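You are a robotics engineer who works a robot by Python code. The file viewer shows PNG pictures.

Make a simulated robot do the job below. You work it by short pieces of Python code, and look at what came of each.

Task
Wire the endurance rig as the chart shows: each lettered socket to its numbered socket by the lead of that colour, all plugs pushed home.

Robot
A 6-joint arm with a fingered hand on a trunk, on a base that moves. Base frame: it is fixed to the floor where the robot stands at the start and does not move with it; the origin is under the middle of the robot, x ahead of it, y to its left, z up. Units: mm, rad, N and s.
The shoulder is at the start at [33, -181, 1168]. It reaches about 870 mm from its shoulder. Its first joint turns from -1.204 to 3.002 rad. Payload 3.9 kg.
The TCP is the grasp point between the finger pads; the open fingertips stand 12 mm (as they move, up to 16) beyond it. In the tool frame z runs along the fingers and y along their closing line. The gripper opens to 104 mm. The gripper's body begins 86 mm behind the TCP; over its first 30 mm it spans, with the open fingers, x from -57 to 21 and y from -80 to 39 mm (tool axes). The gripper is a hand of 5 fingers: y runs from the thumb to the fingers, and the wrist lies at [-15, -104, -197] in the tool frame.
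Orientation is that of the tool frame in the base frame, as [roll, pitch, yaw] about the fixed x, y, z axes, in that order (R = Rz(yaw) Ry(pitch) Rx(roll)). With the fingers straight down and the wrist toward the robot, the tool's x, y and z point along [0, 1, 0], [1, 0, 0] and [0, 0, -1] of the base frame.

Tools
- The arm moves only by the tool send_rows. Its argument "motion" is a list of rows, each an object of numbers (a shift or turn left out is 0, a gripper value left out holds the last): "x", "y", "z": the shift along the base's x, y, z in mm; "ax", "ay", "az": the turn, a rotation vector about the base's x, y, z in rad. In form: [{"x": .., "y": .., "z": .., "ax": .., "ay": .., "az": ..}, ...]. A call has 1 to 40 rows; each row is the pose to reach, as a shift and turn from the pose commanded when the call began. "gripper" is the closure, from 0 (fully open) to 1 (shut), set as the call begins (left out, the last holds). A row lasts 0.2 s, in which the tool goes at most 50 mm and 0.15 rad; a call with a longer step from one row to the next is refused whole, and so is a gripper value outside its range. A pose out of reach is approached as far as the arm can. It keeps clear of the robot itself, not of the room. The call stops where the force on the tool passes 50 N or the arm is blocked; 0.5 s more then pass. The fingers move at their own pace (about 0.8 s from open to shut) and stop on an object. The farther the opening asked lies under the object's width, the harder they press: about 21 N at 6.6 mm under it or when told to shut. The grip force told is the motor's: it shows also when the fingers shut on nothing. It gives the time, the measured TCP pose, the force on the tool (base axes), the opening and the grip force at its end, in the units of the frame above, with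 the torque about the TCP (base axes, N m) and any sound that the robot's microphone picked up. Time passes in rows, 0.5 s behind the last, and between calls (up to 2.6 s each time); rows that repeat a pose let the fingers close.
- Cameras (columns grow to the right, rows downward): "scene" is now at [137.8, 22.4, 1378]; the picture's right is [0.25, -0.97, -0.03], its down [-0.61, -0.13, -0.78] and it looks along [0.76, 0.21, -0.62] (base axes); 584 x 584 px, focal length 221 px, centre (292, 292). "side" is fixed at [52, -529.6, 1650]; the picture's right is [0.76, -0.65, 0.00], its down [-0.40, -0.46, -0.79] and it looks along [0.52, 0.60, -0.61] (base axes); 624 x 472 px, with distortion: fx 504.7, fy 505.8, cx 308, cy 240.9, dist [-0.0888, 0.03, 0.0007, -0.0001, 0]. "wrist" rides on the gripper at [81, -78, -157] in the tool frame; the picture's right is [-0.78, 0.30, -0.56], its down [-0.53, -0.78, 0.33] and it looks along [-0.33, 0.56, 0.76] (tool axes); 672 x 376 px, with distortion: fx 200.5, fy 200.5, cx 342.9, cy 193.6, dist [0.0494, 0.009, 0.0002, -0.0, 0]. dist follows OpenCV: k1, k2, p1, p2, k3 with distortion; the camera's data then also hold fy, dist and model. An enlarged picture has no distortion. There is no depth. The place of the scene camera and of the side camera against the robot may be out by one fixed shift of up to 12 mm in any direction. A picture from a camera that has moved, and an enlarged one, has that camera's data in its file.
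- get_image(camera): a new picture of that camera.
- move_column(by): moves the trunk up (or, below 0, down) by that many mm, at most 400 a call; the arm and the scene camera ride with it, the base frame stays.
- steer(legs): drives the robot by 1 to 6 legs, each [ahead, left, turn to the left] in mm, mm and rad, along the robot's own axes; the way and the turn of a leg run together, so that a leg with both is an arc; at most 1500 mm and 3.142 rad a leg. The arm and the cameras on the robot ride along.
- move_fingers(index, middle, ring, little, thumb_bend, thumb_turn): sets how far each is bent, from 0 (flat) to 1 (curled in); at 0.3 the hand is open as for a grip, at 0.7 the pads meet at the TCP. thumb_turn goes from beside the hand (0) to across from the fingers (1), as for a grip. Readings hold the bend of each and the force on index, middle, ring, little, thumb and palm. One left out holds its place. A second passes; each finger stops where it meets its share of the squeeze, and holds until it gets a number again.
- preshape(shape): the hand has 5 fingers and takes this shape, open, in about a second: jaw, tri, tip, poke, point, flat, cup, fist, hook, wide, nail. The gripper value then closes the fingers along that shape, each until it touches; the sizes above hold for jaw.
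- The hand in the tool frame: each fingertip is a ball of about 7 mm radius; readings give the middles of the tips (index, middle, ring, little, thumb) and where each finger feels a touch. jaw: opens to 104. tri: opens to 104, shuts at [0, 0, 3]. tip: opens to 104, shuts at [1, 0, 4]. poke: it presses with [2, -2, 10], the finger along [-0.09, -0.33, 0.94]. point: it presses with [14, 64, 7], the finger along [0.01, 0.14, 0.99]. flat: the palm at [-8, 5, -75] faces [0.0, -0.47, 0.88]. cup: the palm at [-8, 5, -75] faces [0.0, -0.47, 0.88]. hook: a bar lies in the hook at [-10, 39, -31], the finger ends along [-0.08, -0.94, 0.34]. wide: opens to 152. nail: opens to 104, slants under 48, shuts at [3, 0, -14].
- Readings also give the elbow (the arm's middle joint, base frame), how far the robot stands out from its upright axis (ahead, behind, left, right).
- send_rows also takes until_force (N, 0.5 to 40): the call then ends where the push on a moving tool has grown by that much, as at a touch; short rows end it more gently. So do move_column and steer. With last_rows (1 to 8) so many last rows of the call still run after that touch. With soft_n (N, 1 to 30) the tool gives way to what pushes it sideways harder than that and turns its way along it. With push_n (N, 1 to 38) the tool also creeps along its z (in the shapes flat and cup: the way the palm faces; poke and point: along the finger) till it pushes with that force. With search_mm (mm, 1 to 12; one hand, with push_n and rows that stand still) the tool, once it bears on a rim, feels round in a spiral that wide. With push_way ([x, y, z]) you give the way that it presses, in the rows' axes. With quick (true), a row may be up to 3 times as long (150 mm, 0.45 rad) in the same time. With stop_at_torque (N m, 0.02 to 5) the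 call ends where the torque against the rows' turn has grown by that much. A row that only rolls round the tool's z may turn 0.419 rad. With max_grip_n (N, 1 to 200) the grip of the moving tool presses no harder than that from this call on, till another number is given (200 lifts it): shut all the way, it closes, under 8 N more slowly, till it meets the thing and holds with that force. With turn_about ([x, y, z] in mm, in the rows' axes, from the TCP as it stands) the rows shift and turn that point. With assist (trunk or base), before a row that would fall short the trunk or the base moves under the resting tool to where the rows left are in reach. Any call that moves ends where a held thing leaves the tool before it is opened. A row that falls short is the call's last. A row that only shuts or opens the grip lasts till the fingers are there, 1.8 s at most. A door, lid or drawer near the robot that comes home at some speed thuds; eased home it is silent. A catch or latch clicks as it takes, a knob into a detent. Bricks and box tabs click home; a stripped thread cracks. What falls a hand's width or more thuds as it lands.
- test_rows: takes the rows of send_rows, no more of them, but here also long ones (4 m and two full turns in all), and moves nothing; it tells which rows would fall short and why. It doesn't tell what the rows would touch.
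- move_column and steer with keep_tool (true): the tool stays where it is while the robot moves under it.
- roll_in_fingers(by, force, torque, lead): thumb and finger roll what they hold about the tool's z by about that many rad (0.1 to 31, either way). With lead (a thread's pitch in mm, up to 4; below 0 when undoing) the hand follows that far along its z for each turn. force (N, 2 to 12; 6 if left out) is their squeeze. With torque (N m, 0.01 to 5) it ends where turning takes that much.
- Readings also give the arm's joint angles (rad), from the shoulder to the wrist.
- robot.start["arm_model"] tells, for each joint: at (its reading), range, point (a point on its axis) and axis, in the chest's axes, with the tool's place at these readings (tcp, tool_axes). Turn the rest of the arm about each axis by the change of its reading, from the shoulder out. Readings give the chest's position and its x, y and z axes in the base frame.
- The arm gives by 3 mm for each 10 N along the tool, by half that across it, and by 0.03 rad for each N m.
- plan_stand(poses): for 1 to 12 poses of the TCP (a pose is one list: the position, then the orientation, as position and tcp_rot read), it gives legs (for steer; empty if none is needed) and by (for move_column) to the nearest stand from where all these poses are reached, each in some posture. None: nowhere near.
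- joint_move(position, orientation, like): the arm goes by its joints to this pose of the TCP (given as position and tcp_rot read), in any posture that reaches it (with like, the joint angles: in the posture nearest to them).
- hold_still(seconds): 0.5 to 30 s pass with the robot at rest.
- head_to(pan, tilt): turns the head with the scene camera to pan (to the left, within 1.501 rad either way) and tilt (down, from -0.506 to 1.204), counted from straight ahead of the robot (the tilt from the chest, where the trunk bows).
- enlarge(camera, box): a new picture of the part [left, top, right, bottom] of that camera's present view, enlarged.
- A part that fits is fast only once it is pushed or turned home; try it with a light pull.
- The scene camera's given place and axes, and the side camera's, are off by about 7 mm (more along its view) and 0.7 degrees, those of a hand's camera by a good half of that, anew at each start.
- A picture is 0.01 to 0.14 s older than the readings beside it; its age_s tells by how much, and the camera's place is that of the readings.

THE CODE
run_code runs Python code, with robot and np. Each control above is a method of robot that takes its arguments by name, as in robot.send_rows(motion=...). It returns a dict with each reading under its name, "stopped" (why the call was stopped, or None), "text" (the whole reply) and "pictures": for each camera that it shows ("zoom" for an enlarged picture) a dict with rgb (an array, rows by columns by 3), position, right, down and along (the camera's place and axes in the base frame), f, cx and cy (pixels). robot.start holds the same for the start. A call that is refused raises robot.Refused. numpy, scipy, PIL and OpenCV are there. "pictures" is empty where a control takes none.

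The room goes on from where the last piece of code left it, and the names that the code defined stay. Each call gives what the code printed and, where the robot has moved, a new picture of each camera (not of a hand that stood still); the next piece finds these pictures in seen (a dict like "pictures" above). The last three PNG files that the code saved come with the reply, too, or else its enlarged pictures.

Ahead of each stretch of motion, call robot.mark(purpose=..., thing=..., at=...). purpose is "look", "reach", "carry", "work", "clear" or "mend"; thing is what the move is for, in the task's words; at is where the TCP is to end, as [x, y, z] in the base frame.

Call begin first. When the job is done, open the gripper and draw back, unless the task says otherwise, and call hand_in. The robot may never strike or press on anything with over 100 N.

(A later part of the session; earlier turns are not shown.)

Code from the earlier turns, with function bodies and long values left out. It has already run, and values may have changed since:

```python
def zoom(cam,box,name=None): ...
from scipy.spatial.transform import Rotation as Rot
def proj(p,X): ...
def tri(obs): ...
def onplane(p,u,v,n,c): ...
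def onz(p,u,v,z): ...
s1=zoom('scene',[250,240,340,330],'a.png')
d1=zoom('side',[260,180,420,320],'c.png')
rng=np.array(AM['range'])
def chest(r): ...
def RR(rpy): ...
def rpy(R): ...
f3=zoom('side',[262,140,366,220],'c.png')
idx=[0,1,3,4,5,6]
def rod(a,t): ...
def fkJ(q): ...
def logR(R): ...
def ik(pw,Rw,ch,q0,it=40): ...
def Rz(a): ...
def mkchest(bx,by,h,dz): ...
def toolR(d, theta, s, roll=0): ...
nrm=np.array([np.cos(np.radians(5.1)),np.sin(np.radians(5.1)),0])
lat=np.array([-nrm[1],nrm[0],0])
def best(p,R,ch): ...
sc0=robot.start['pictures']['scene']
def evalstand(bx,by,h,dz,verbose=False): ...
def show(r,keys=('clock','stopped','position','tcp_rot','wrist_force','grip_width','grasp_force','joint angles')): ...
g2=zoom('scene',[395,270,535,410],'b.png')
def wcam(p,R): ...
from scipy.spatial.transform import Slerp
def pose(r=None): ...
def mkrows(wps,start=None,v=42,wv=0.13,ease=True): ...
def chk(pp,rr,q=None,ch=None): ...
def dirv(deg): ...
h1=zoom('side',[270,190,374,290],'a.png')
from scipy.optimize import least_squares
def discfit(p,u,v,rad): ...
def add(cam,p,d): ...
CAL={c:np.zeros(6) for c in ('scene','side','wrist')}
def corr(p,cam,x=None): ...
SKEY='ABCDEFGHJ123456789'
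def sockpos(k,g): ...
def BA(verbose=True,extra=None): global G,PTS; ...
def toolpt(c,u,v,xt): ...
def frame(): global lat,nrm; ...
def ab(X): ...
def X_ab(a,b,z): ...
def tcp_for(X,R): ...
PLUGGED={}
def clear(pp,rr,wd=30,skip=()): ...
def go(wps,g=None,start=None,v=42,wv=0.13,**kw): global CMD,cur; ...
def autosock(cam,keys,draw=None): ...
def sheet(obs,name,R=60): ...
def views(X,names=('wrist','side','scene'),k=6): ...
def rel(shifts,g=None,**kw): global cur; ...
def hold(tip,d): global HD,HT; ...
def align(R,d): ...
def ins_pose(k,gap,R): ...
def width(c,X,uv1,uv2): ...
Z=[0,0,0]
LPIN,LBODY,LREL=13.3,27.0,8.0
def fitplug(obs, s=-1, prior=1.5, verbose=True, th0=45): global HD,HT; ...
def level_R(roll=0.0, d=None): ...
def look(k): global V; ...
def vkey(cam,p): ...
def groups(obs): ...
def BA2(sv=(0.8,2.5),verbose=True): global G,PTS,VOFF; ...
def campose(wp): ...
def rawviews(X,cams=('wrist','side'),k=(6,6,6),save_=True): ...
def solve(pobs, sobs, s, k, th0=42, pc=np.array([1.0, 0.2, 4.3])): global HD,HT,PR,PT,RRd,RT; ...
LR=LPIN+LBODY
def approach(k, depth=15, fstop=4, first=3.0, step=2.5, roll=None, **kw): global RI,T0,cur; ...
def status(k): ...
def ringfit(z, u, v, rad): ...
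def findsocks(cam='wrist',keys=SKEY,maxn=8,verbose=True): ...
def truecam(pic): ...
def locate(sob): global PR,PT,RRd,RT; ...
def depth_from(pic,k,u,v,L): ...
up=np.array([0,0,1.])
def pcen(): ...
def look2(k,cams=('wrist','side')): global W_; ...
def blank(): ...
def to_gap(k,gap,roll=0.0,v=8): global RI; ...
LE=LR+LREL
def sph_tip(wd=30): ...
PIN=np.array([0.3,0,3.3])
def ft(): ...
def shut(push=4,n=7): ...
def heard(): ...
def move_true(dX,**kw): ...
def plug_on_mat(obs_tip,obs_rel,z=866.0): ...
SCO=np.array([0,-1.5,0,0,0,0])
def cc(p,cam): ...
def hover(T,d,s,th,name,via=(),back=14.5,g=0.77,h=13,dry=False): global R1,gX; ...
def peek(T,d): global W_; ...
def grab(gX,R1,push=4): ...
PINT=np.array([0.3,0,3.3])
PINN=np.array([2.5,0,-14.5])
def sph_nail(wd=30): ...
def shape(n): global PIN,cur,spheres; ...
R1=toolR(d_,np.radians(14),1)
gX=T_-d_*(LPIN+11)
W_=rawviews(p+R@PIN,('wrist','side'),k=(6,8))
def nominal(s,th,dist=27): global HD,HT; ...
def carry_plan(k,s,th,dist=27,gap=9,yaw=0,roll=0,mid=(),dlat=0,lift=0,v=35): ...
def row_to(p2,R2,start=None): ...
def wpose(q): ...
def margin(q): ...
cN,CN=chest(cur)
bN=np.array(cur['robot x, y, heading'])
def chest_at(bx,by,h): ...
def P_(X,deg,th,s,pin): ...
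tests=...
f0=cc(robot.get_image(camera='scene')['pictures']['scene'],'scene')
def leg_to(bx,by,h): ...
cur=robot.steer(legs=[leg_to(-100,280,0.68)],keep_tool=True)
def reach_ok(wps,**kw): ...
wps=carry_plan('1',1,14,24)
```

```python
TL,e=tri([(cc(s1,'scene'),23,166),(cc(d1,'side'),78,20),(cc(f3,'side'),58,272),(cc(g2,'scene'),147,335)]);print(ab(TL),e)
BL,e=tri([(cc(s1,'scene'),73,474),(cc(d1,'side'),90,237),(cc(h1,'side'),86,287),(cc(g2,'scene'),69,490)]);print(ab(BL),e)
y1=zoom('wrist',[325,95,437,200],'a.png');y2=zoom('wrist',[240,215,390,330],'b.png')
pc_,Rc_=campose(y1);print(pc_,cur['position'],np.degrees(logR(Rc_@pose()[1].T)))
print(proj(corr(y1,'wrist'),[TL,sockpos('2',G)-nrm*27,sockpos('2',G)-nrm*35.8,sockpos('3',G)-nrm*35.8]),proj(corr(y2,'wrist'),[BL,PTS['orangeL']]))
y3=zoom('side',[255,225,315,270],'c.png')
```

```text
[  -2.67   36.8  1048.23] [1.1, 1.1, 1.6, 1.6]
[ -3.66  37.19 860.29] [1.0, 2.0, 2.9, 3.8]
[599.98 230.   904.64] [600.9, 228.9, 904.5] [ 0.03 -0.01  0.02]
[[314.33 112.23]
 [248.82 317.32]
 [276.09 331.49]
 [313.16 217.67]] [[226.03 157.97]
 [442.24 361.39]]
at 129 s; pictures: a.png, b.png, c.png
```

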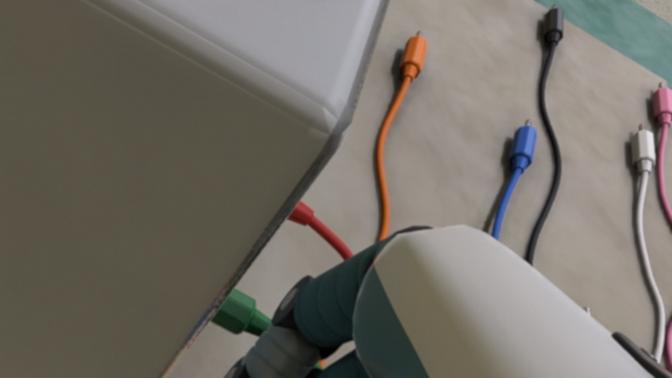

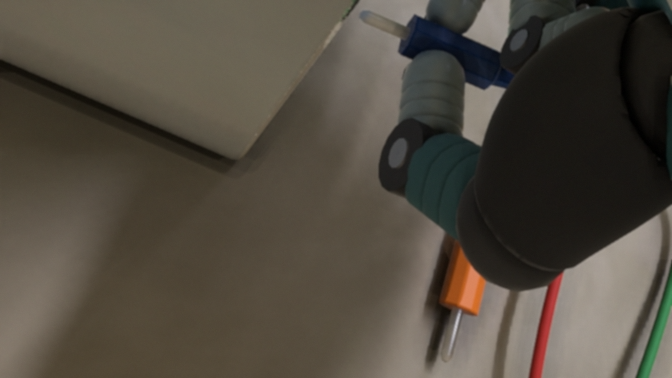

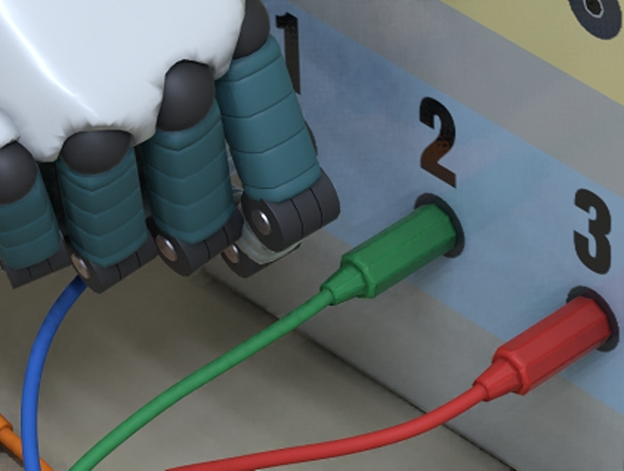

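```python
T=cur['touch'];pc=(np.array(T[0])+np.array(T[4]))/2;print(pc,pcen())
e=solve([('wrist',W_['wrist'],0,208,153),('wrist',W_['wrist'],LPIN,290,189),('wrist',W_['wrist'],LR,450,260)],[],1,'1',14,pc=pc)
cd=cc(y3,'side');cs=cc(W_['scene'],'scene')
for L in (45,49,55,60,65): X=PT+RT@(HT-L*HD);print(L,proj(cd,X),proj(cs,X))
blank()
```

```text
[  3.25  -0.15 -12.55] [  3.38  -0.35 -13.65]
HT [25.19 -1.43 -6.82] theta 13.8 skew -1.8 pinch from tip 22.7 dpose [ 0. -0.  0. -0. -0.  0.  0.  0.]
res [-0.1 -0.2 -0.1 -0.   0.1  0.1] [] [ 0.1  0.4 -0.2]
tip - socket (a,b,z) [ 9.63  2.84 -2.2 ] yaw 1.9 pitch 0.2
45 [[110.84 246.34]] [[300.17 341.87]]
49 [[ 97.92 254.58]] [[301.16 348.  ]]
55 [[ 78.43 267.01]] [[302.66 357.26]]
60 [[ 62.1  277.43]] [[303.92 365.05]]
65 [[ 45.69 287.89]] [[305.18 372.9 ]]
at 129 s; pictures: z.png
```

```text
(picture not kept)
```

```python
HT=HT+RT.T@(up*0.7)
robot.mark(purpose='work',thing='push blue plug into socket 1',at=ins_pose('1',-13.3,RT).tolist())
approach('1',depth=12,fstop=4,first=2.5,step=2.0);ft()
look2('1',('wrist',))
```

```text
{'clock': 131.2, 'stopped': "stopped in row 8: the force on the tool changed by as much as was asked; the commanded pose now lies on the row's line, as far along as the tool got", 'wrist_force': [0.5, 0.3, -0.2], 'torque': [0.01, 0.01, -0.01], 'grasp_force': 10.9, 'finger forces': [9.7, 0.0, 0.0, 0.1, 8.1, 0.0]}
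tip - socket [-4.41 -0.21 -1.39] force (in,lat,z) [ 0.52  0.26 -0.2 ] touch [[3.1, 6.3, -11.7], None, None, None, [3.2, -6.1, -13.5]] []
  tips [4.1, 9.8, -13.5] [2.9, -10.9, -16.0] touch [[3.1, 6.3, -11.7], None, None, None, [3.2, -6.1, -13.5]]
wrist tip,front,rear,relief,socket [[204.0, 135.0], [286.0, 171.0], [446.0, 243.0], [497.0, 265.0], [233.0, 149.0]]
at 131 s; pictures: scene, wrist, side, a.png
```

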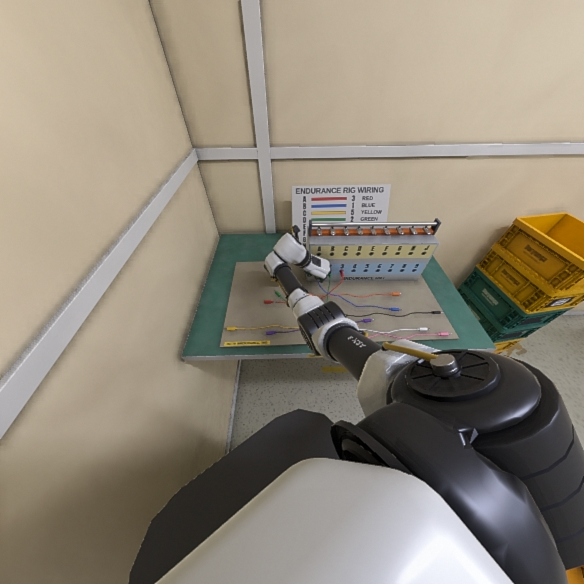

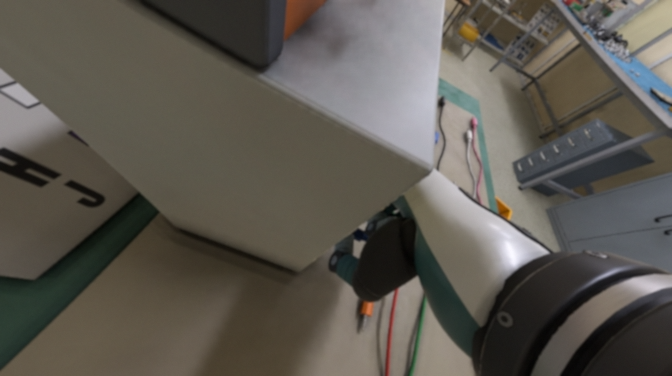

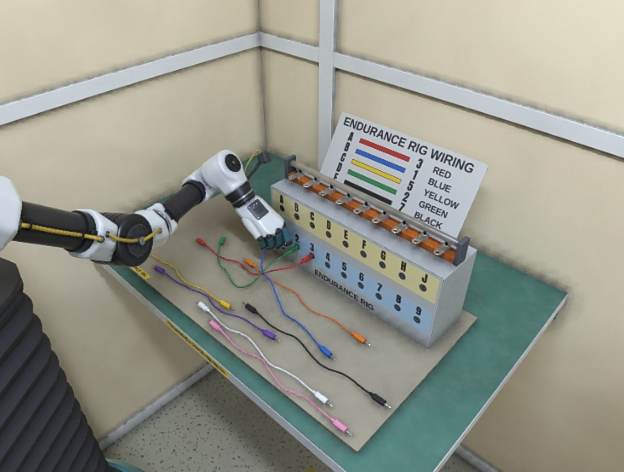

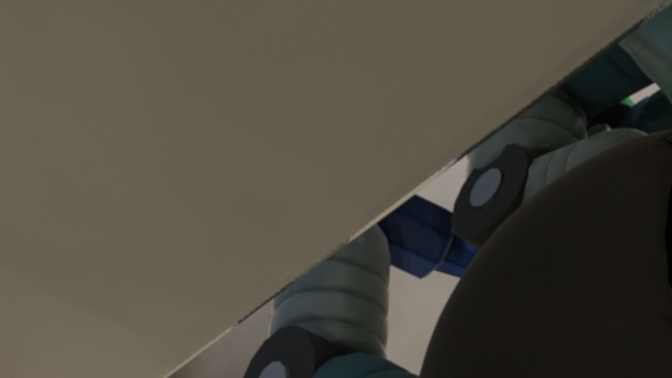

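```python
rel([nrm*2.0*i for i in range(1,12)],until_force=24,g=1.0,max_grip_n=200);print(heard());ft();status('1')
look2('1',('wrist','side'))
```

```text
{'clock': 133.6, 'stopped': None, 'position': [626.9, 228.5, 905.9], 'wrist_force': [-21.3, -1.9, 3.2], 'torque': [0.01, -0.27, -0.1], 'grip_width': 6.9, 'grasp_force': 20.9, 'finger forces': [33.1, 0.1, 0.1, 0.0, 21.7, 0.1]}
['heard: snap']
  tips [4.1, 9.8, -13.5] [0.4, -9.8, -15.8] touch [[4.6, 6.3, -11.4], None, None, None, [0.6, -5.0, -14.1]]
tip - socket [-17.51  -0.26   0.04] force (in,lat,z) [-21.38  -0.1    3.2 ] touch [[4.6, 6.3, -11.4], None, None, None, [0.6, -5.0, -14.1]] ['heard: snap']
wrist tip,front,rear,relief,socket [[208.0, 132.0], [289.0, 168.0], [449.0, 240.0], [500.0, 262.0], [310.0, 188.0]]
side tip,front,rear,relief,socket [[366.0, 209.0], [334.0, 228.0], [267.0, 267.0], [245.0, 280.0], [320.0, 230.0]]
at 134 s; pictures: scene, wrist, side, a.png, b.png
```

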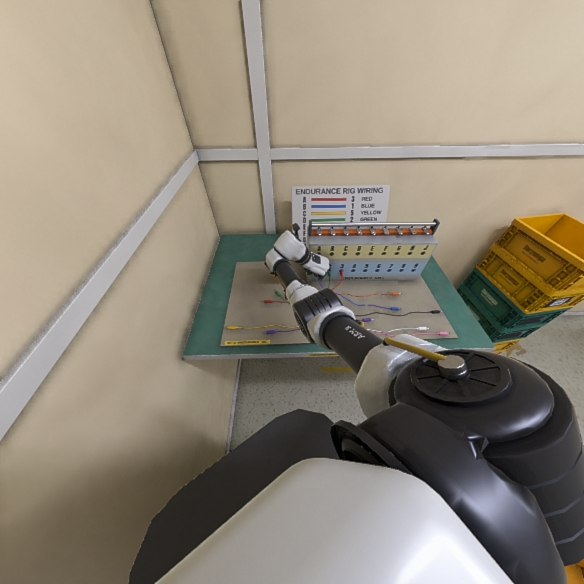

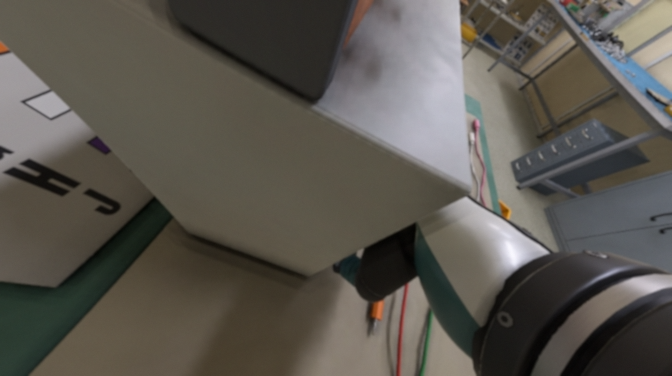

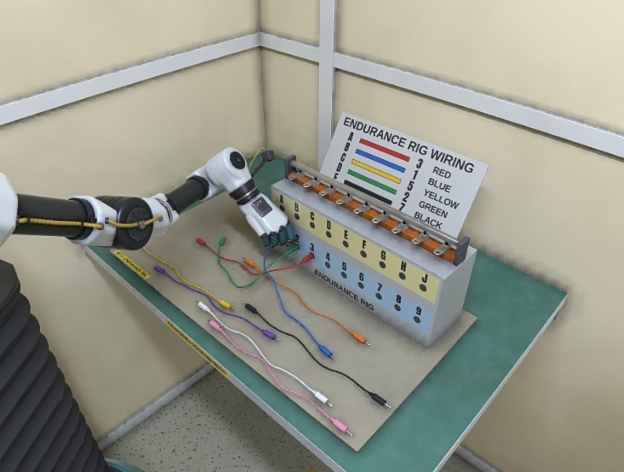

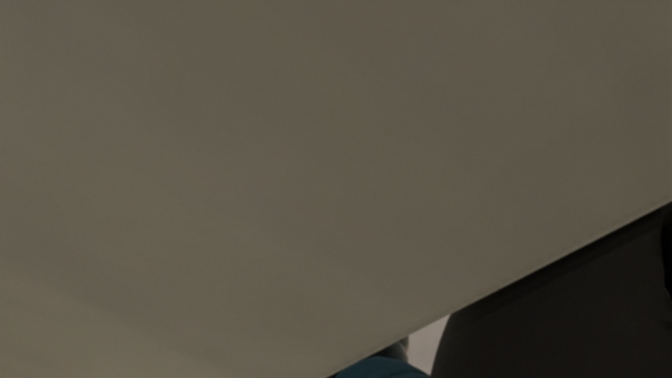

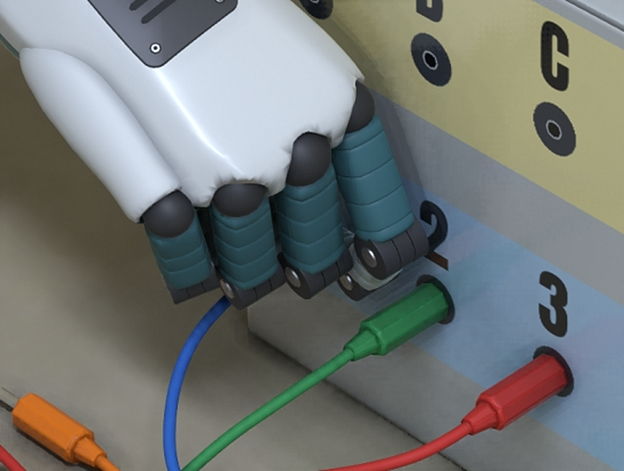

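```python
def pull(k,F=4.0):
    f=-np.array(cur['wrist_force'])@nrm;d=(f+F)/1.6
    robot.mark(purpose='work',thing='light pull on the plug in socket '+k,at=(pose()[0]-nrm*3).tolist())
    rel([-nrm*d*0.6,-nrm*d]);f=np.array(cur['wrist_force'])@nrm;print('pull force',round(f,1),heard());return f
f=pull('1');status('1')
```

```text
{'clock': 134.3, 'stopped': None, 'position': [623.3, 229.0, 905.3], 'wrist_force': [4.6, -0.2, 0.3], 'torque': [0.01, 0.1, 0.01], 'grip_width': 6.0, 'grasp_force': 20.9, 'finger forces': [20.9, 0.0, 0.1, 0.0, 18.8, 0.1]}
pull force 4.6 []
tip - socket [-14.64   0.16  -0.37] force (in,lat,z) [ 4.57 -0.59  0.3 ] touch [[3.6, 5.7, -10.8], None, None, None, [3.2, -5.0, -12.8]] []
at 134 s; pictures: scene, wrist, side
```

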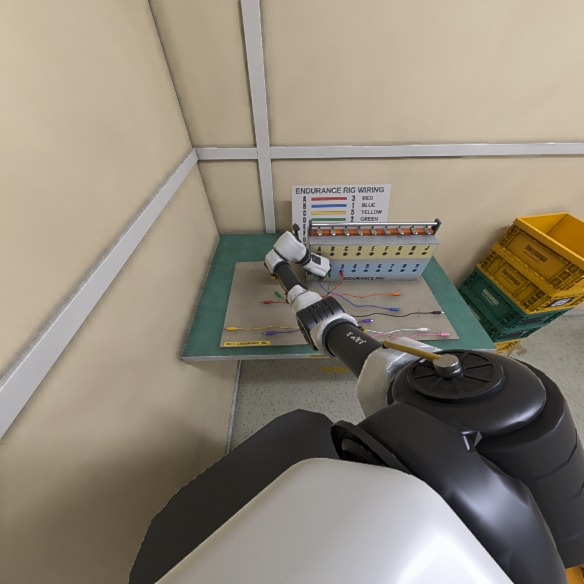

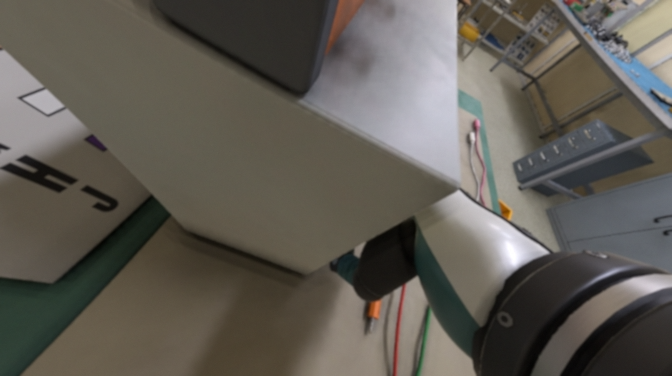

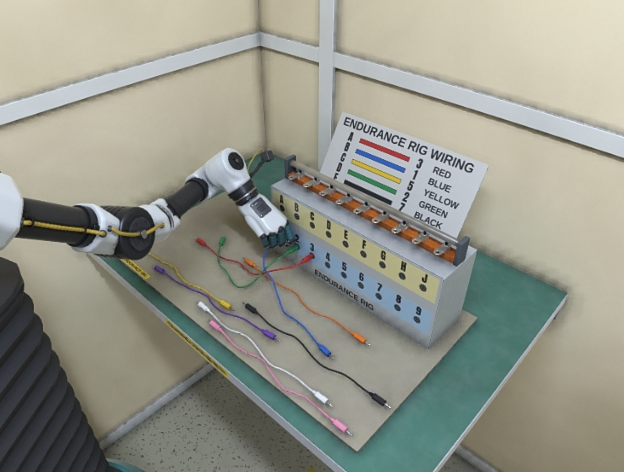

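```python
PLUGGED['1']='blue'
def release(k,g,wps_extra,rise=14):
    p,R=pose();f=np.array(cur['wrist_force'])@nrm
    rows=[nrm*f/1.6,nrm*f/1.6]
    wps=[(p+nrm*(f/1.6-4)+up*rise,R)]+wps_extra
    rws,pp,rr=mkrows(wps,start=(p+nrm*f/1.6,R),v=38);print(chk(pp,rr),clear(pp[2:],rr[2:],18,skip=(k,)))
    rows=[dict(x=float(s[0]),y=float(s[1]),z=float(s[2])) for s in rows]
    for r_ in rws:
        for a,s in zip('xyz',nrm*f/1.6): r_[a]+=float(s)
    allr=rows+rws;t=robot.test_rows(motion=allr)['text'].split('\n')[0];print(t[:150])
    if not t.startswith('every'): return False
    robot.mark(purpose='clear',thing='plug in socket '+k,at=wps[-1][0].tolist())
    globals()['cur']=robot.send_rows(motion=allr,gripper=g);show(cur);print(heard());return True
x2=zoom('side',[280,315,384,395],'b.png')
p,R=pose();Rn=toolR(dirv(-95),np.radians(46),-1);SL=Slerp([0,1],Rot.from_matrix([R,Rn]))
ok=release('1',0.83,[(p-nrm*60+up*55,SL(0.03).as_matrix()),(X_ab(130,-90,990),SL(0.4).as_matrix())])
if ok: shape('tip')
x1=zoom('scene',[335,275,425,345],'a.png');x2=zoom('side',[280,315,384,395],'b.png')
```

```text
{'n': 9, 'margin': 0.02, 'err': 0.2, 'dq': 0.26, 'q': [0.28, 0.41, 0.0, 1.62, -0.5, -1.97, 1.27]} {'rig': (62.7, 'idip', 0), 'rail': (41.4, 'cam', 0), 'mat': (107.2, 'ttip', 0)}
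every row is in reach
{'clock': 137.0, 'stopped': None, 'position': [507.0, 130.4, 991.2], 'tcp_rot': [2.949, 0.164, 0.582], 'wrist_force': [0.3, 0.3, 1.3], 'grip_width': 17.9, 'grasp_force': 0.0, 'joint angles': [0.276, 0.405, 0.0, 1.635, -0.504, -1.984, 1.265]}
[]
at 138 s; pictures: scene, wrist, side, a.png, b.png
```

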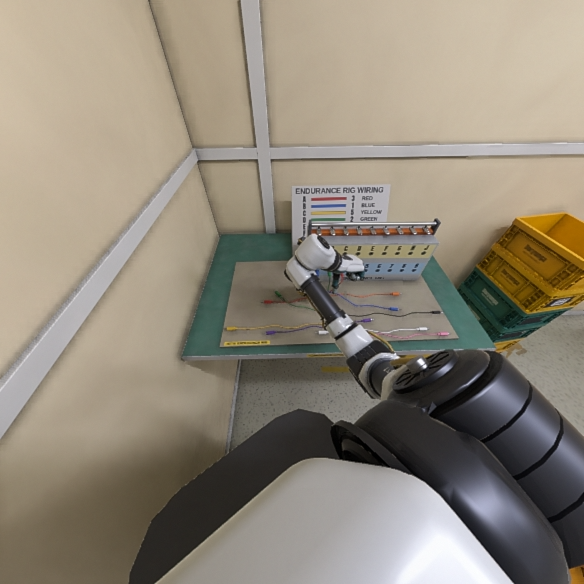

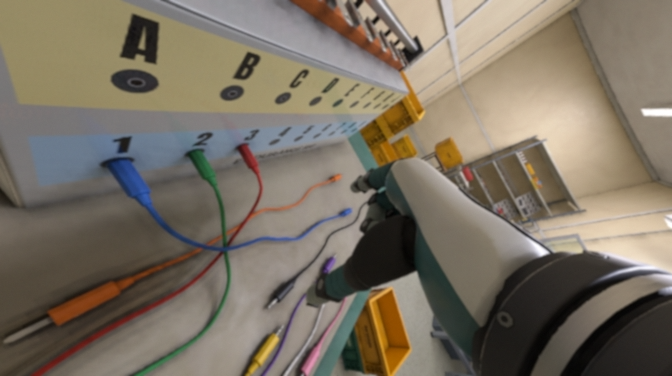

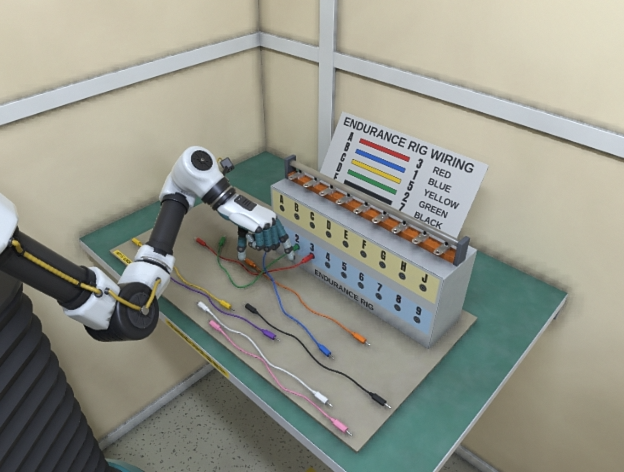

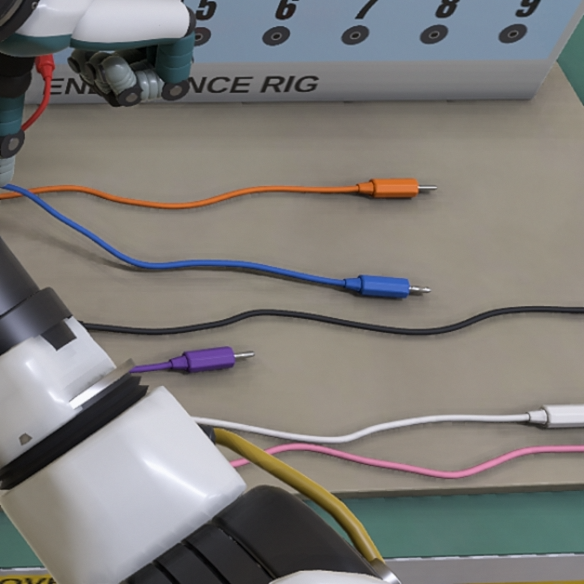

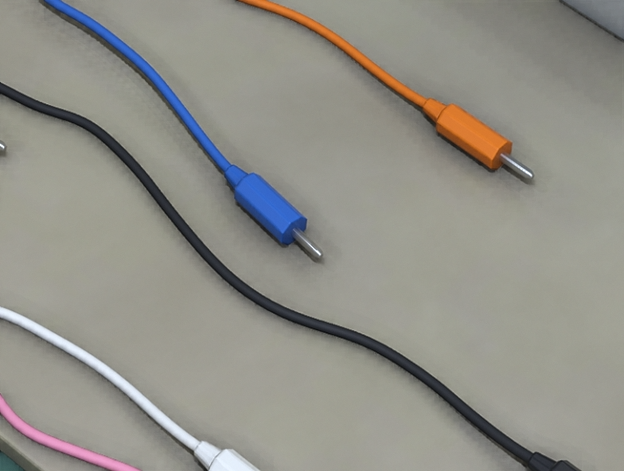

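```python
def scene_fix(keys=SKEY):
    global SCO
    ob=findsocks('scene',keys,maxn=6,verbose=False)
    if len(ob)<2: print('no scene fix');return
    def res(x):
        out=[]
        for cam,p,k,u,v in ob:
            c=corr(p,'scene',CAL['scene']+np.r_[x,0,0,0,0]);X=sockpos(k,G);out+=list((proj(c,X)[0]-[u,v])*((X-c['position'])@c['along'])/c['f'])
        return out
    r=least_squares(res,[0,0],loss='soft_l1',f_scale=0.5);SCO=np.r_[r.x,0,0,0,0];print('scene shift',r.x,[o[2] for o in ob],np.abs(r.fun).max().round(1))
scene_fix('6789FGHJ')
T_,d_=plug_on_mat([(cc(x1,'scene'),431,290),(cc(x2,'side'),321,259)],[(cc(x1,'scene'),344,283),(cc(x2,'side'),229,170)],865.5)
def hover(T,d,s,th,name,via=(),back=14.5,g=0.78,h=13,dry=False,h1=55):
    global gX,R1
    R1=toolR(d,np.radians(th),s);gX=T-d*(LPIN+back);gX[2]=867.5
    p,R=pose();SL=Slerp([0,1],Rot.from_matrix([R,R1]))
    wps=[(np.array(X)-SL(f).as_matrix()@PIN,SL(f).as_matrix()) for X,f in via]+[(tcp_for(gX+up*h1-d*6,R1),R1),(tcp_for(gX+up*h,R1),R1)]
    rows,pp,rr=mkrows(wps);ck=chk(pp,rr);print(ck,clear(pp,rr,25),clear([tcp_for(gX,R1)],[R1],25))
    if not reach_ok(wps) or dry: print('not moved');return False
    robot.mark(purpose='reach',thing=name,at=tcp_for(gX,R1).tolist())
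    go(wps,g=g);peek(T,d);return True
hover(T_,d_,-1,47,'right plug of the blue lead',back=15)
```

```text
scene shift [-0.87 -0.59] ['F', 'G', 'H', '6', 'J', '7'] 0.2
   tri [ 153.25 -303.2   865.29] [0.1, 0.1] spread [[153.2, -303.1], [153.5, -303.4]]
   tri [ 147.65 -255.15  866.04] [0.3, 0.3] spread [[147.7, -255.4], [146.9, -254.7]]
tip [ 153.38 -303.24  865.5 ] dir -92.4 len 48.6
{'n': 11, 'margin': 0.05, 'err': 0.0, 'dq': 0.09, 'q': [-0.26, 0.74, 0.0, 1.52, -0.29, -1.31, 0.71]} {'rig': (88.7, 'cam', 0), 'rail': (89.7, 'cam', 0), 'mat': (12.7, 'itip', 10)} {'rig': (104.9, 'ipip', 0), 'rail': (143.8, 'lmcp', 0), 'mat': (-0.3, 'itip', 0)}
every row is in reach
{'clock': 141.1, 'stopped': None, 'position': [506.6, -53.5, 882.5], 'tcp_rot': [-3.137, 0.813, 1.532], 'wrist_force': [0.3, 0.7, 0.7], 'grip_width': 23.7, 'grasp_force': 0.1, 'joint angles': [-0.278, 0.75, 0.0, 1.541, -0.276, -1.325, 0.716]}
  err [ 0.24 -0.33 -0.47] [ 0.43  0.16 -0.04]
wrist fingers [[402.0, 108.0], [334.0, 322.0]] pinch,tip,relief [[302.0, 185.0], [321.0, 254.0], [263.0, 117.0]]
side fingers [[374.0, 191.0], [255.0, 259.0]] pinch,tip,relief [[315.0, 252.0], [389.0, 328.0], [262.0, 208.0]]
at 141 s; pictures: scene, wrist, side, a.png, b.png
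```

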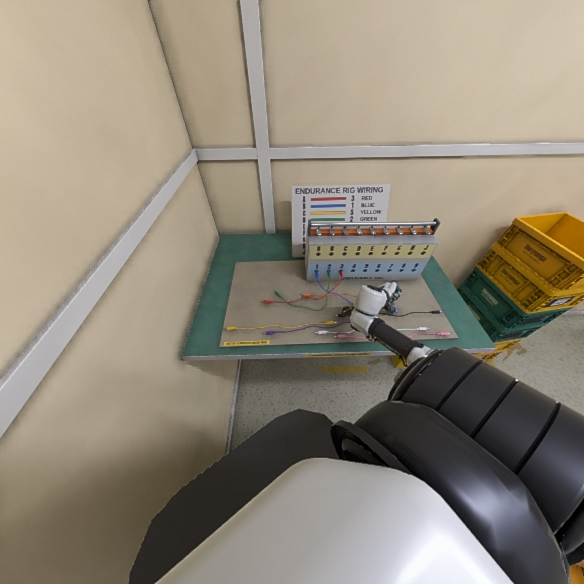

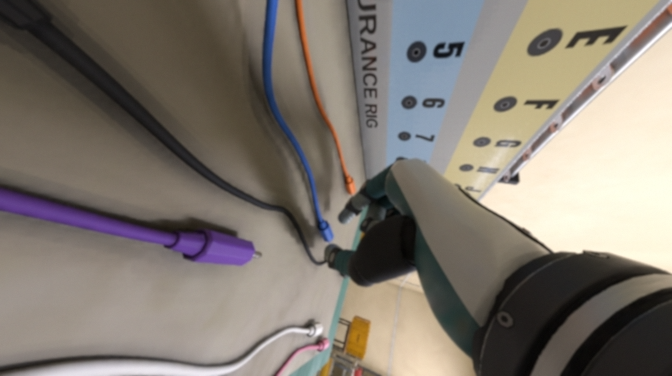

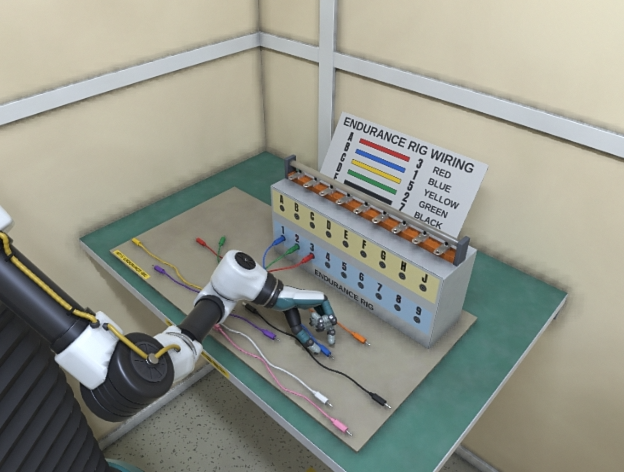

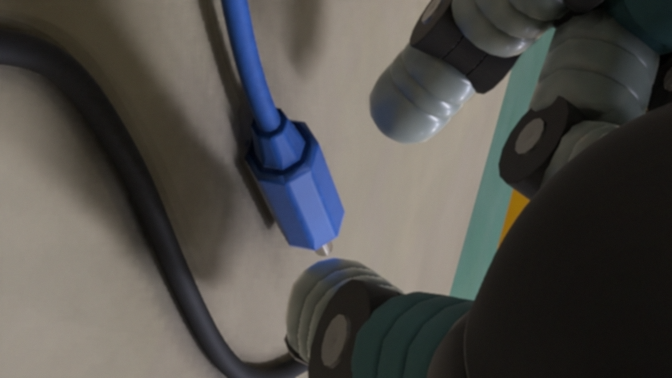

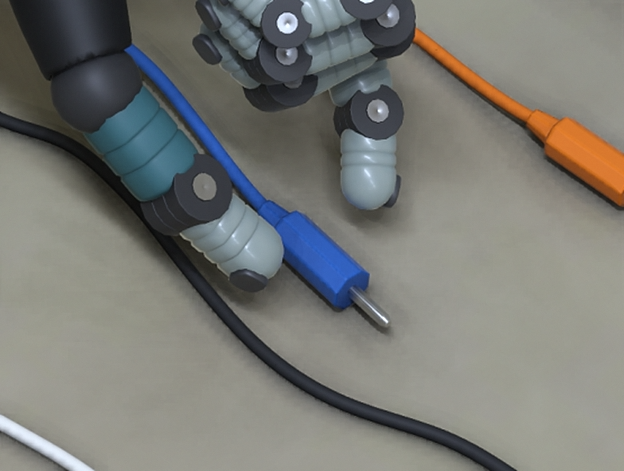

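```python
def grab(gX,R1,push=4,g=None):
    p,R=pose();pc_,_=campose(robot.get_image(camera='wrist')['pictures']['wrist']);p=(p+pc_)/2
    d=tcp_for(gX+[0,0,1.0],R1)-p
    rel([d*0.55,d],g=g)
    rel([Z]*2,push_n=push,push_way=[0,0,-1]);ft();p,R=pose();print('  pinch',ab(p+R@PIN),'target',ab(gX))
    return max(cur['finger forces'][0],cur['finger forces'][4])>0.5 and cur['wrist_force'][2]>1.2
def shut(push=4,n=5,mg=13):
    rel([Z]*n,g=1.0,push_n=push,push_way=[0,0,-1],max_grip_n=mg);ft();p,R=pose();print('  pinch',ab(p+R@PIN))
def lift(name,at,h=22):
    robot.mark(purpose='carry',thing=name,at=list(map(float,at)))
    rel([up*h*0.23,up*h*0.6,up*h]);ft()
    return cur['stopped'] is None and min(cur['finger forces'][0],cur['finger forces'][4])>2
ok=grab(gX,R1,g=0.82)
if ok:
    shut();ok=lift('blue lead plug to socket B',sockpos('B',G)-nrm*17+up*2)
p,R=pose();W_=rawviews(p+R@PIN,('wrist','side'),k=(6,8))
```

```text
{'clock': 142.0, 'stopped': None, 'position': [507.1, -52.2, 871.3], 'wrist_force': [0.8, -0.6, 0.2], 'torque': [-0.02, -0.01, 0.0], 'grip_width': 18.4, 'grasp_force': 3.7, 'finger forces': [1.3, 0.0, 0.0, 0.0, 1.0, 0.0]}
{'clock': 142.9, 'stopped': None, 'position': [505.2, -53.0, 868.8], 'wrist_force': [0.6, 0.5, 1.8], 'torque': [0.02, 0.01, 0.05], 'grip_width': 16.0, 'grasp_force': 0.5, 'finger forces': [2.0, 0.0, 0.1, 0.1, 0.8, 0.0]}
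  tips [0.9, 12.9, 3.3] [0.3, -14.5, 2.8] touch [[3.1, 15.2, 12.4], None, None, None, [2.9, -16.9, 11.6]]
  pinch [ 150.97 -274.88  866.31] target [ 149.83 -275.16  867.5 ]
{'clock': 144.5, 'stopped': None, 'position': [506.0, -53.0, 870.1], 'wrist_force': [1.7, -0.3, 3.8], 'torque': [-0.05, -0.07, -0.04], 'grip_width': 13.4, 'grasp_force': 12.7, 'finger forces': [13.0, 0.0, 0.0, 0.0, 8.9, 0.0]}
  tips [1.5, 12.3, 2.0] [1.3, -8.5, 0.7] touch [[1.2, 9.4, 6.0], None, None, None, [0.7, -4.1, 3.3]]
  pinch [ 150.18 -274.95  867.62]
{'clock': 145.6, 'stopped': None, 'position': [505.5, -53.2, 891.4], 'wrist_force': [-0.3, 0.0, 0.3], 'torque': [-0.03, 0.0, 0.0], 'grip_width': 13.2, 'grasp_force': 13.5, 'finger forces': [9.8, 0.1, 0.0, 0.1, 9.4, 0.1]}
  tips [1.5, 12.3, 2.0] [0.2, -9.0, 2.4] touch [[2.7, 7.3, 4.7], None, None, None, [2.2, -3.6, 3.4]]
at 146 s; pictures: scene, wrist, side, a.png, b.png
```

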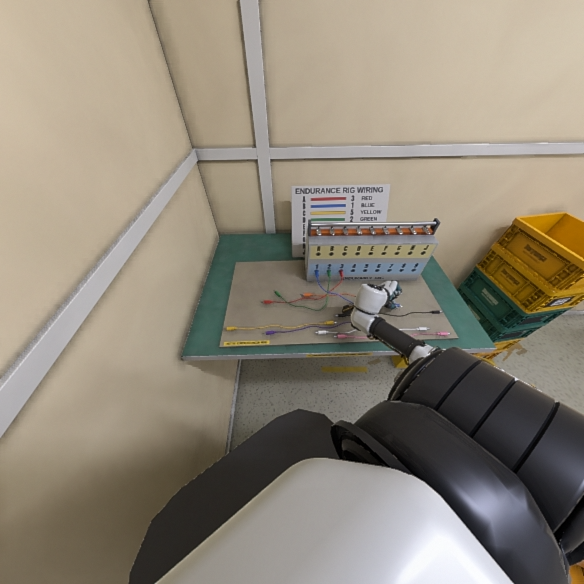

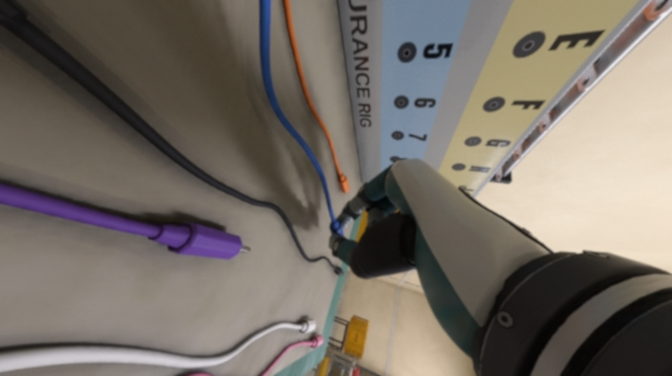

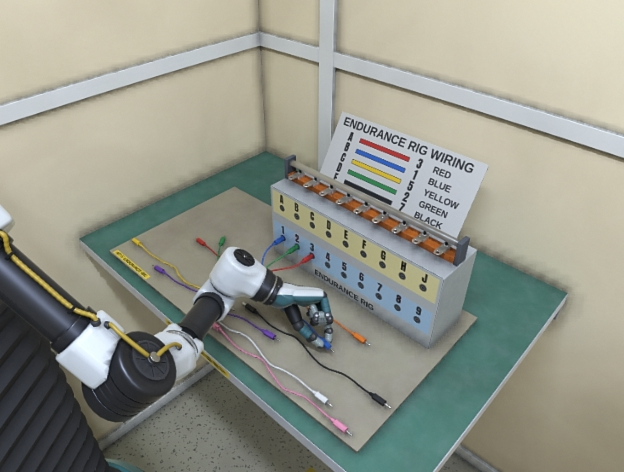

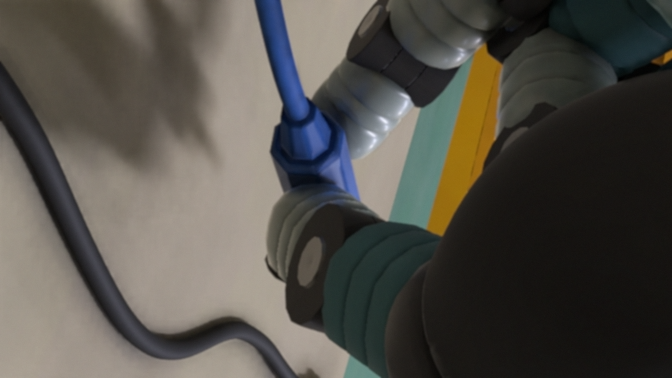

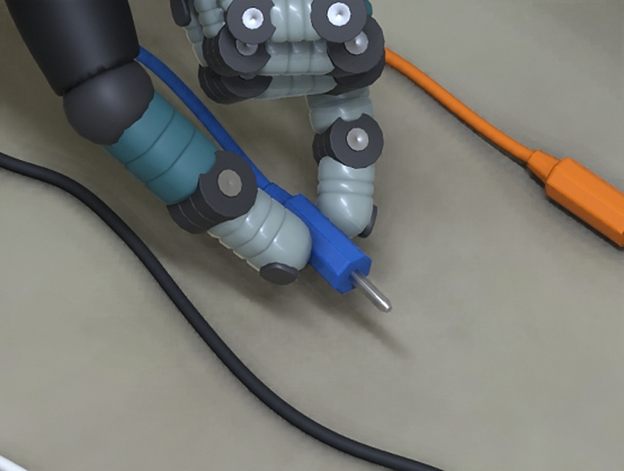

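```python
e=solve([('wrist',W_['wrist'],LE,297,108),('wrist',W_['wrist'],LR,305,143),('side',W_['side'],0,389,310),('side',W_['side'],LPIN,355,276),('side',W_['side'],LE,268,188)],findsocks(verbose=False),-1,'B',46,pc=pcen())
def carry(k,gap=11,yaw=0,roll=0,mid=(),dlat=0,v=35,cams=('wrist','side'),dz=0):
    R3=Rz(np.radians(yaw))@level_R(np.radians(roll));p3=ins_pose(k,gap,R3)+lat*dlat+up*dz;p,R=pose()
    SL=Slerp([0,1],Rot.from_matrix([R,R3]))
    wps=[(np.array(X)-SL(f).as_matrix()@PIN,SL(f).as_matrix()) for X,f in mid]+[(p3-nrm*16+up*3,SL(0.94).as_matrix()),(p3,R3)]
    rows,pp,rr=mkrows(wps,v=v,wv=0.12);Rh=level_R(np.radians(roll));print(chk(pp,rr),clear(pp,rr,10),'home',clear([ins_pose(k,-13.3,Rh)],[Rh],10))
    if not reach_ok(wps,v=v,wv=0.12): return False
    go(wps,v=v,wv=0.12);ft();print(cur['finger forces']);look2(k,cams);return True
def look2(k,cams=('wrist','side')):
    global W_
    p,R=campose(robot.get_image(camera='wrist')['pictures']['wrist']);W_=rawviews(p+R@(HT-HD*22),cams,k=(6,8,8))
    for c in W_: print(c,'tip,front,rear,relief,socket',proj(cc(W_[c],c),[p+R@(HT-L*HD) for L in (0,LPIN,LR,LE)]+[sockpos(k,G)]).round().tolist())
carry('B',yaw=-8,roll=-2,dlat=-3,mid=[(X_ab(145,-215,950),0.3),(X_ab(110,-110,1000),0.68)])
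```

```text
HT [-18.37  -0.71  25.98] theta 45.7 skew -2.7 pinch from tip 30.4 dpose [ 0.48  1.63  1.46  0.95 -1.32  0.42  0.    0.  ]
res [ 0.1  0.5  0.6 -0.9 -0.1 -0.2  0.1  0.1 -0.3  0.4] [ 0.1 -0.2  0.3 -0.3 -0.   0.   0.1 -0.1 -0.2  0.2 -0.1 -0.  -0.2  0.3] [-0.9  0.8 -0.8]
tip - socket (a,b,z) [ 153.46 -254.44 -117.89] yaw -99.8 pitch 1.2
{'n': 15, 'margin': 0.31, 'err': 40.7, 'dq': 0.73, 'q': [-0.32, 1.25, 0.0, 1.84, 0.87, -0.41, -0.7]} {'rig': (32.0, 'itip', 14), 'rail': (54.0, 'itip', 14), 'mat': (30.2, 'itip', 0)} home {'rig': (8.8, 'ttip', 0), 'rail': (30.8, 'ttip', 0), 'mat': (138.8, 'itip', 0)}
would fall short: row 5, 6, 7, 8, 9, 10, 11, 12, 13, 14, 15 (row 5: the arm can't take that pose from this posture; short by 10.0 mm and 0.052 rad; another posture of the arm reaches the last pose; wi
at 146 s; pictures: scene, wrist, side, 682_zoom.png, 683_zoom.png, 684_zoom.png
```

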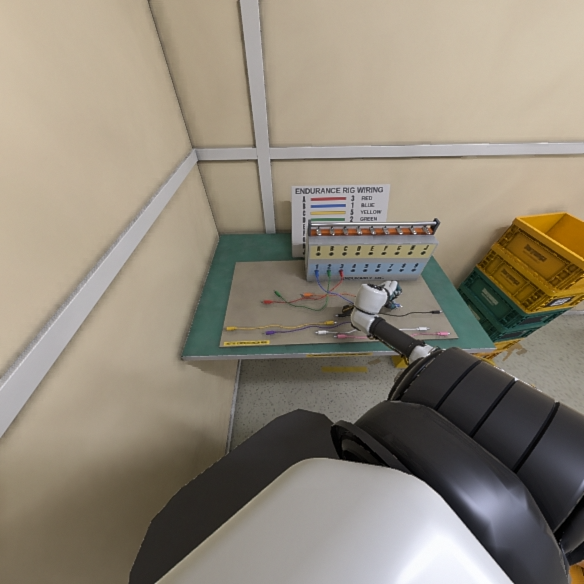

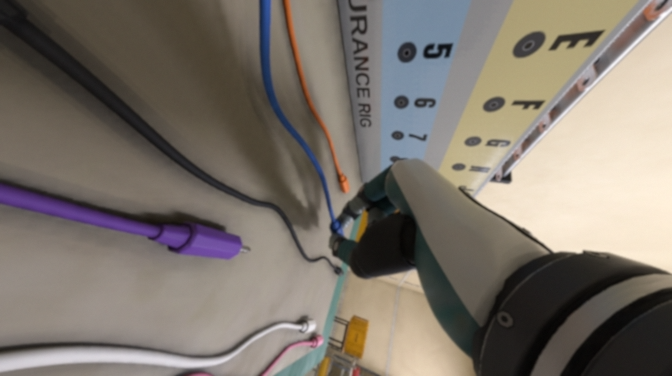

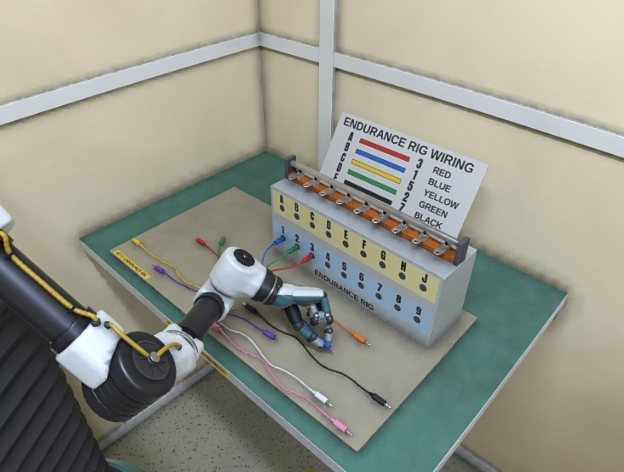

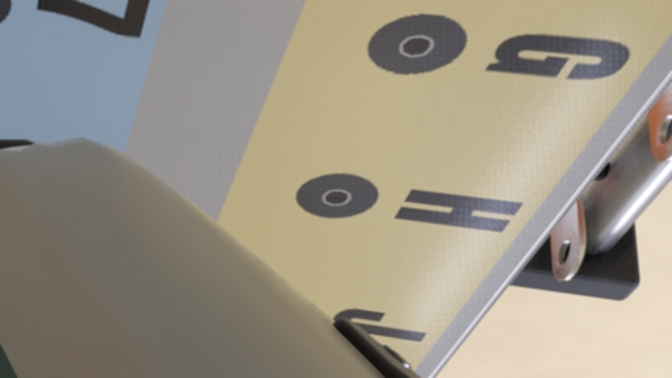

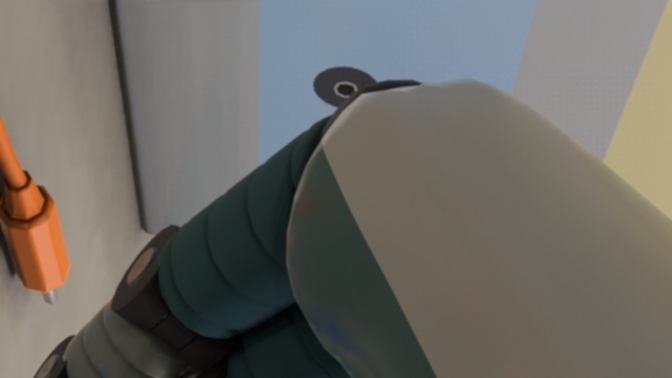

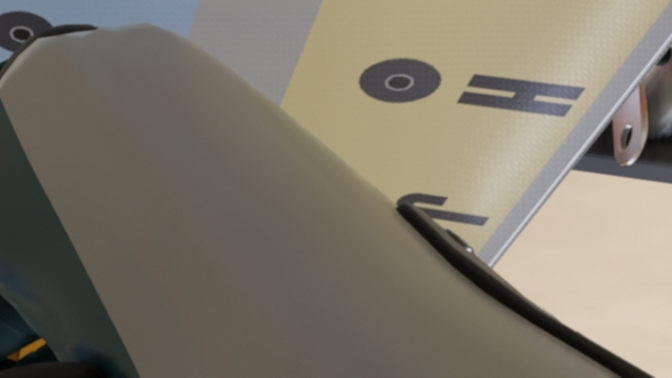

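```python
def search_path(tail,cands,v=35,wv=0.12,wd=10,minclear=8,skip=()):
    p,R=pose();SL=Slerp([0,1],Rot.from_matrix([R,tail[-1][1]]));res=[]
    for mid in cands:
        wps=[(np.array(X)-SL(f).as_matrix()@PIN,SL(f).as_matrix()) for X,f in mid]+tail
        rows,pp,rr=mkrows(wps,v=v,wv=wv);ck=chk(pp,rr)
        cl=min(x[0] for k_,x in clear(pp[1:-2],rr[1:-2],wd,skip).items())
        res.append((ck['err']>1 or ck['margin']<0.03 or cl<minclear,ck['dq']*8+ck['n']*0.25,ck,cl,[(ab(X).round().tolist(),f) for X,f in mid],mid))
    res.sort(key=lambda r:r[:2])
    for r in res[:4]: print(r[:5])
    return res[0][5]
def tail_for(k,gap=11,yaw=0,roll=0,dlat=0):
    R3=Rz(np.radians(yaw))@level_R(np.radians(roll));p3=ins_pose(k,gap,R3)+lat*dlat;p,R=pose();SL=Slerp([0,1],Rot.from_matrix([R,R3]))
    return [(p3-nrm*16+up*3,SL(0.94).as_matrix()),(p3,R3)]
cands=[[(X_ab(a1,b1,z1),f1),(X_ab(a2,b2,z2),f2)] for a1,b1,z1 in ((120,-200,940),(95,-190,950)) for f1 in (0.05,0.2) for a2,b2,z2 in ((80,-90,985),(70,-110,990),(90,-60,985)) for f2 in (0.35,0.6)]
mid=search_path(tail_for('B',11,-8,-2,-3),cands);blank()
```

```text
(False, 6.15, {'n': 15, 'margin': 0.57, 'err': 0.3, 'dq': 0.3, 'q': [-0.32, 1.25, 0.0, 1.84, 0.87, -0.41, -0.7]}, 50.6, [([120.0, -200.0, 940.0], 0.2), ([80.0, -90.0, 985.0], 0.6)])
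(False, 6.15, {'n': 15, 'margin': 0.53, 'err': 0.1, 'dq': 0.3, 'q': [-0.32, 1.25, 0.0, 1.84, 0.87, -0.41, -0.7]}, 52.3, [([120.0, -200.0, 940.0], 0.2), ([90.0, -60.0, 985.0], 0.6)])
(False, 6.23, {'n': 15, 'margin': 0.6, 'err': 0.2, 'dq': 0.31, 'q': [-0.32, 1.25, 0.0, 1.84, 0.87, -0.41, -0.7]}, 48.3, [([120.0, -200.0, 940.0], 0.2), ([70.0, -110.0, 990.0], 0.6)])
(False, 6.4, {'n': 16, 'margin': 0.56, 'err': 0.3, 'dq': 0.3, 'q': [-0.32, 1.25, 0.0, 1.84, 0.87, -0.41, -0.7]}, 50.6, [([95.0, -190.0, 950.0], 0.2), ([80.0, -90.0, 985.0], 0.6)])
at 146 s; pictures: z.png
```

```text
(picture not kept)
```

```python
carry('B',yaw=-8,roll=-2,dlat=-3,mid=mid)
```

```text
{'n': 15, 'margin': 0.57, 'err': 0.3, 'dq': 0.3, 'q': [-0.32, 1.25, 0.0, 1.84, 0.87, -0.41, -0.7]} {'rig': (32.0, 'itip', 14), 'rail': (54.0, 'itip', 14), 'mat': (32.7, 'itip', 0)} home {'rig': (8.8, 'ttip', 0), 'rail': (30.8, 'ttip', 0), 'mat': (138.8, 'itip', 0)}
every row is in reach
{'clock': 149.6, 'stopped': None, 'position': [595.3, 180.6, 1007.8], 'tcp_rot': [-3.09, 0.795, -3.111], 'wrist_force': [0.4, 0.2, 0.5], 'grip_width': 12.6, 'grasp_force': 13.3, 'joint angles': [-0.356, 1.276, 0.0, 1.847, 0.822, -0.382, -0.632]}
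  err [ 1.   -0.21 -1.76] [-0.07  0.04  0.09]
  tips [1.6, 10.6, 2.4] [-1.0, -9.8, 2.1] touch [[1.7, 5.7, 4.2], None, None, None, [1.5, -4.6, 3.2]]
[8.7, 0.0, 0.0, 0.0, 9.3, 0.0]
wrist tip,front,rear,relief,socket [[359.0, 253.0], [349.0, 218.0], [324.0, 134.0], [315.0, 103.0], [380.0, 261.0]]
side tip,front,rear,relief,socket [[385.0, 210.0], [346.0, 227.0], [266.0, 262.0], [240.0, 273.0], [405.0, 187.0]]
at 150 s; pictures: scene, wrist, side, a.png, b.png
```

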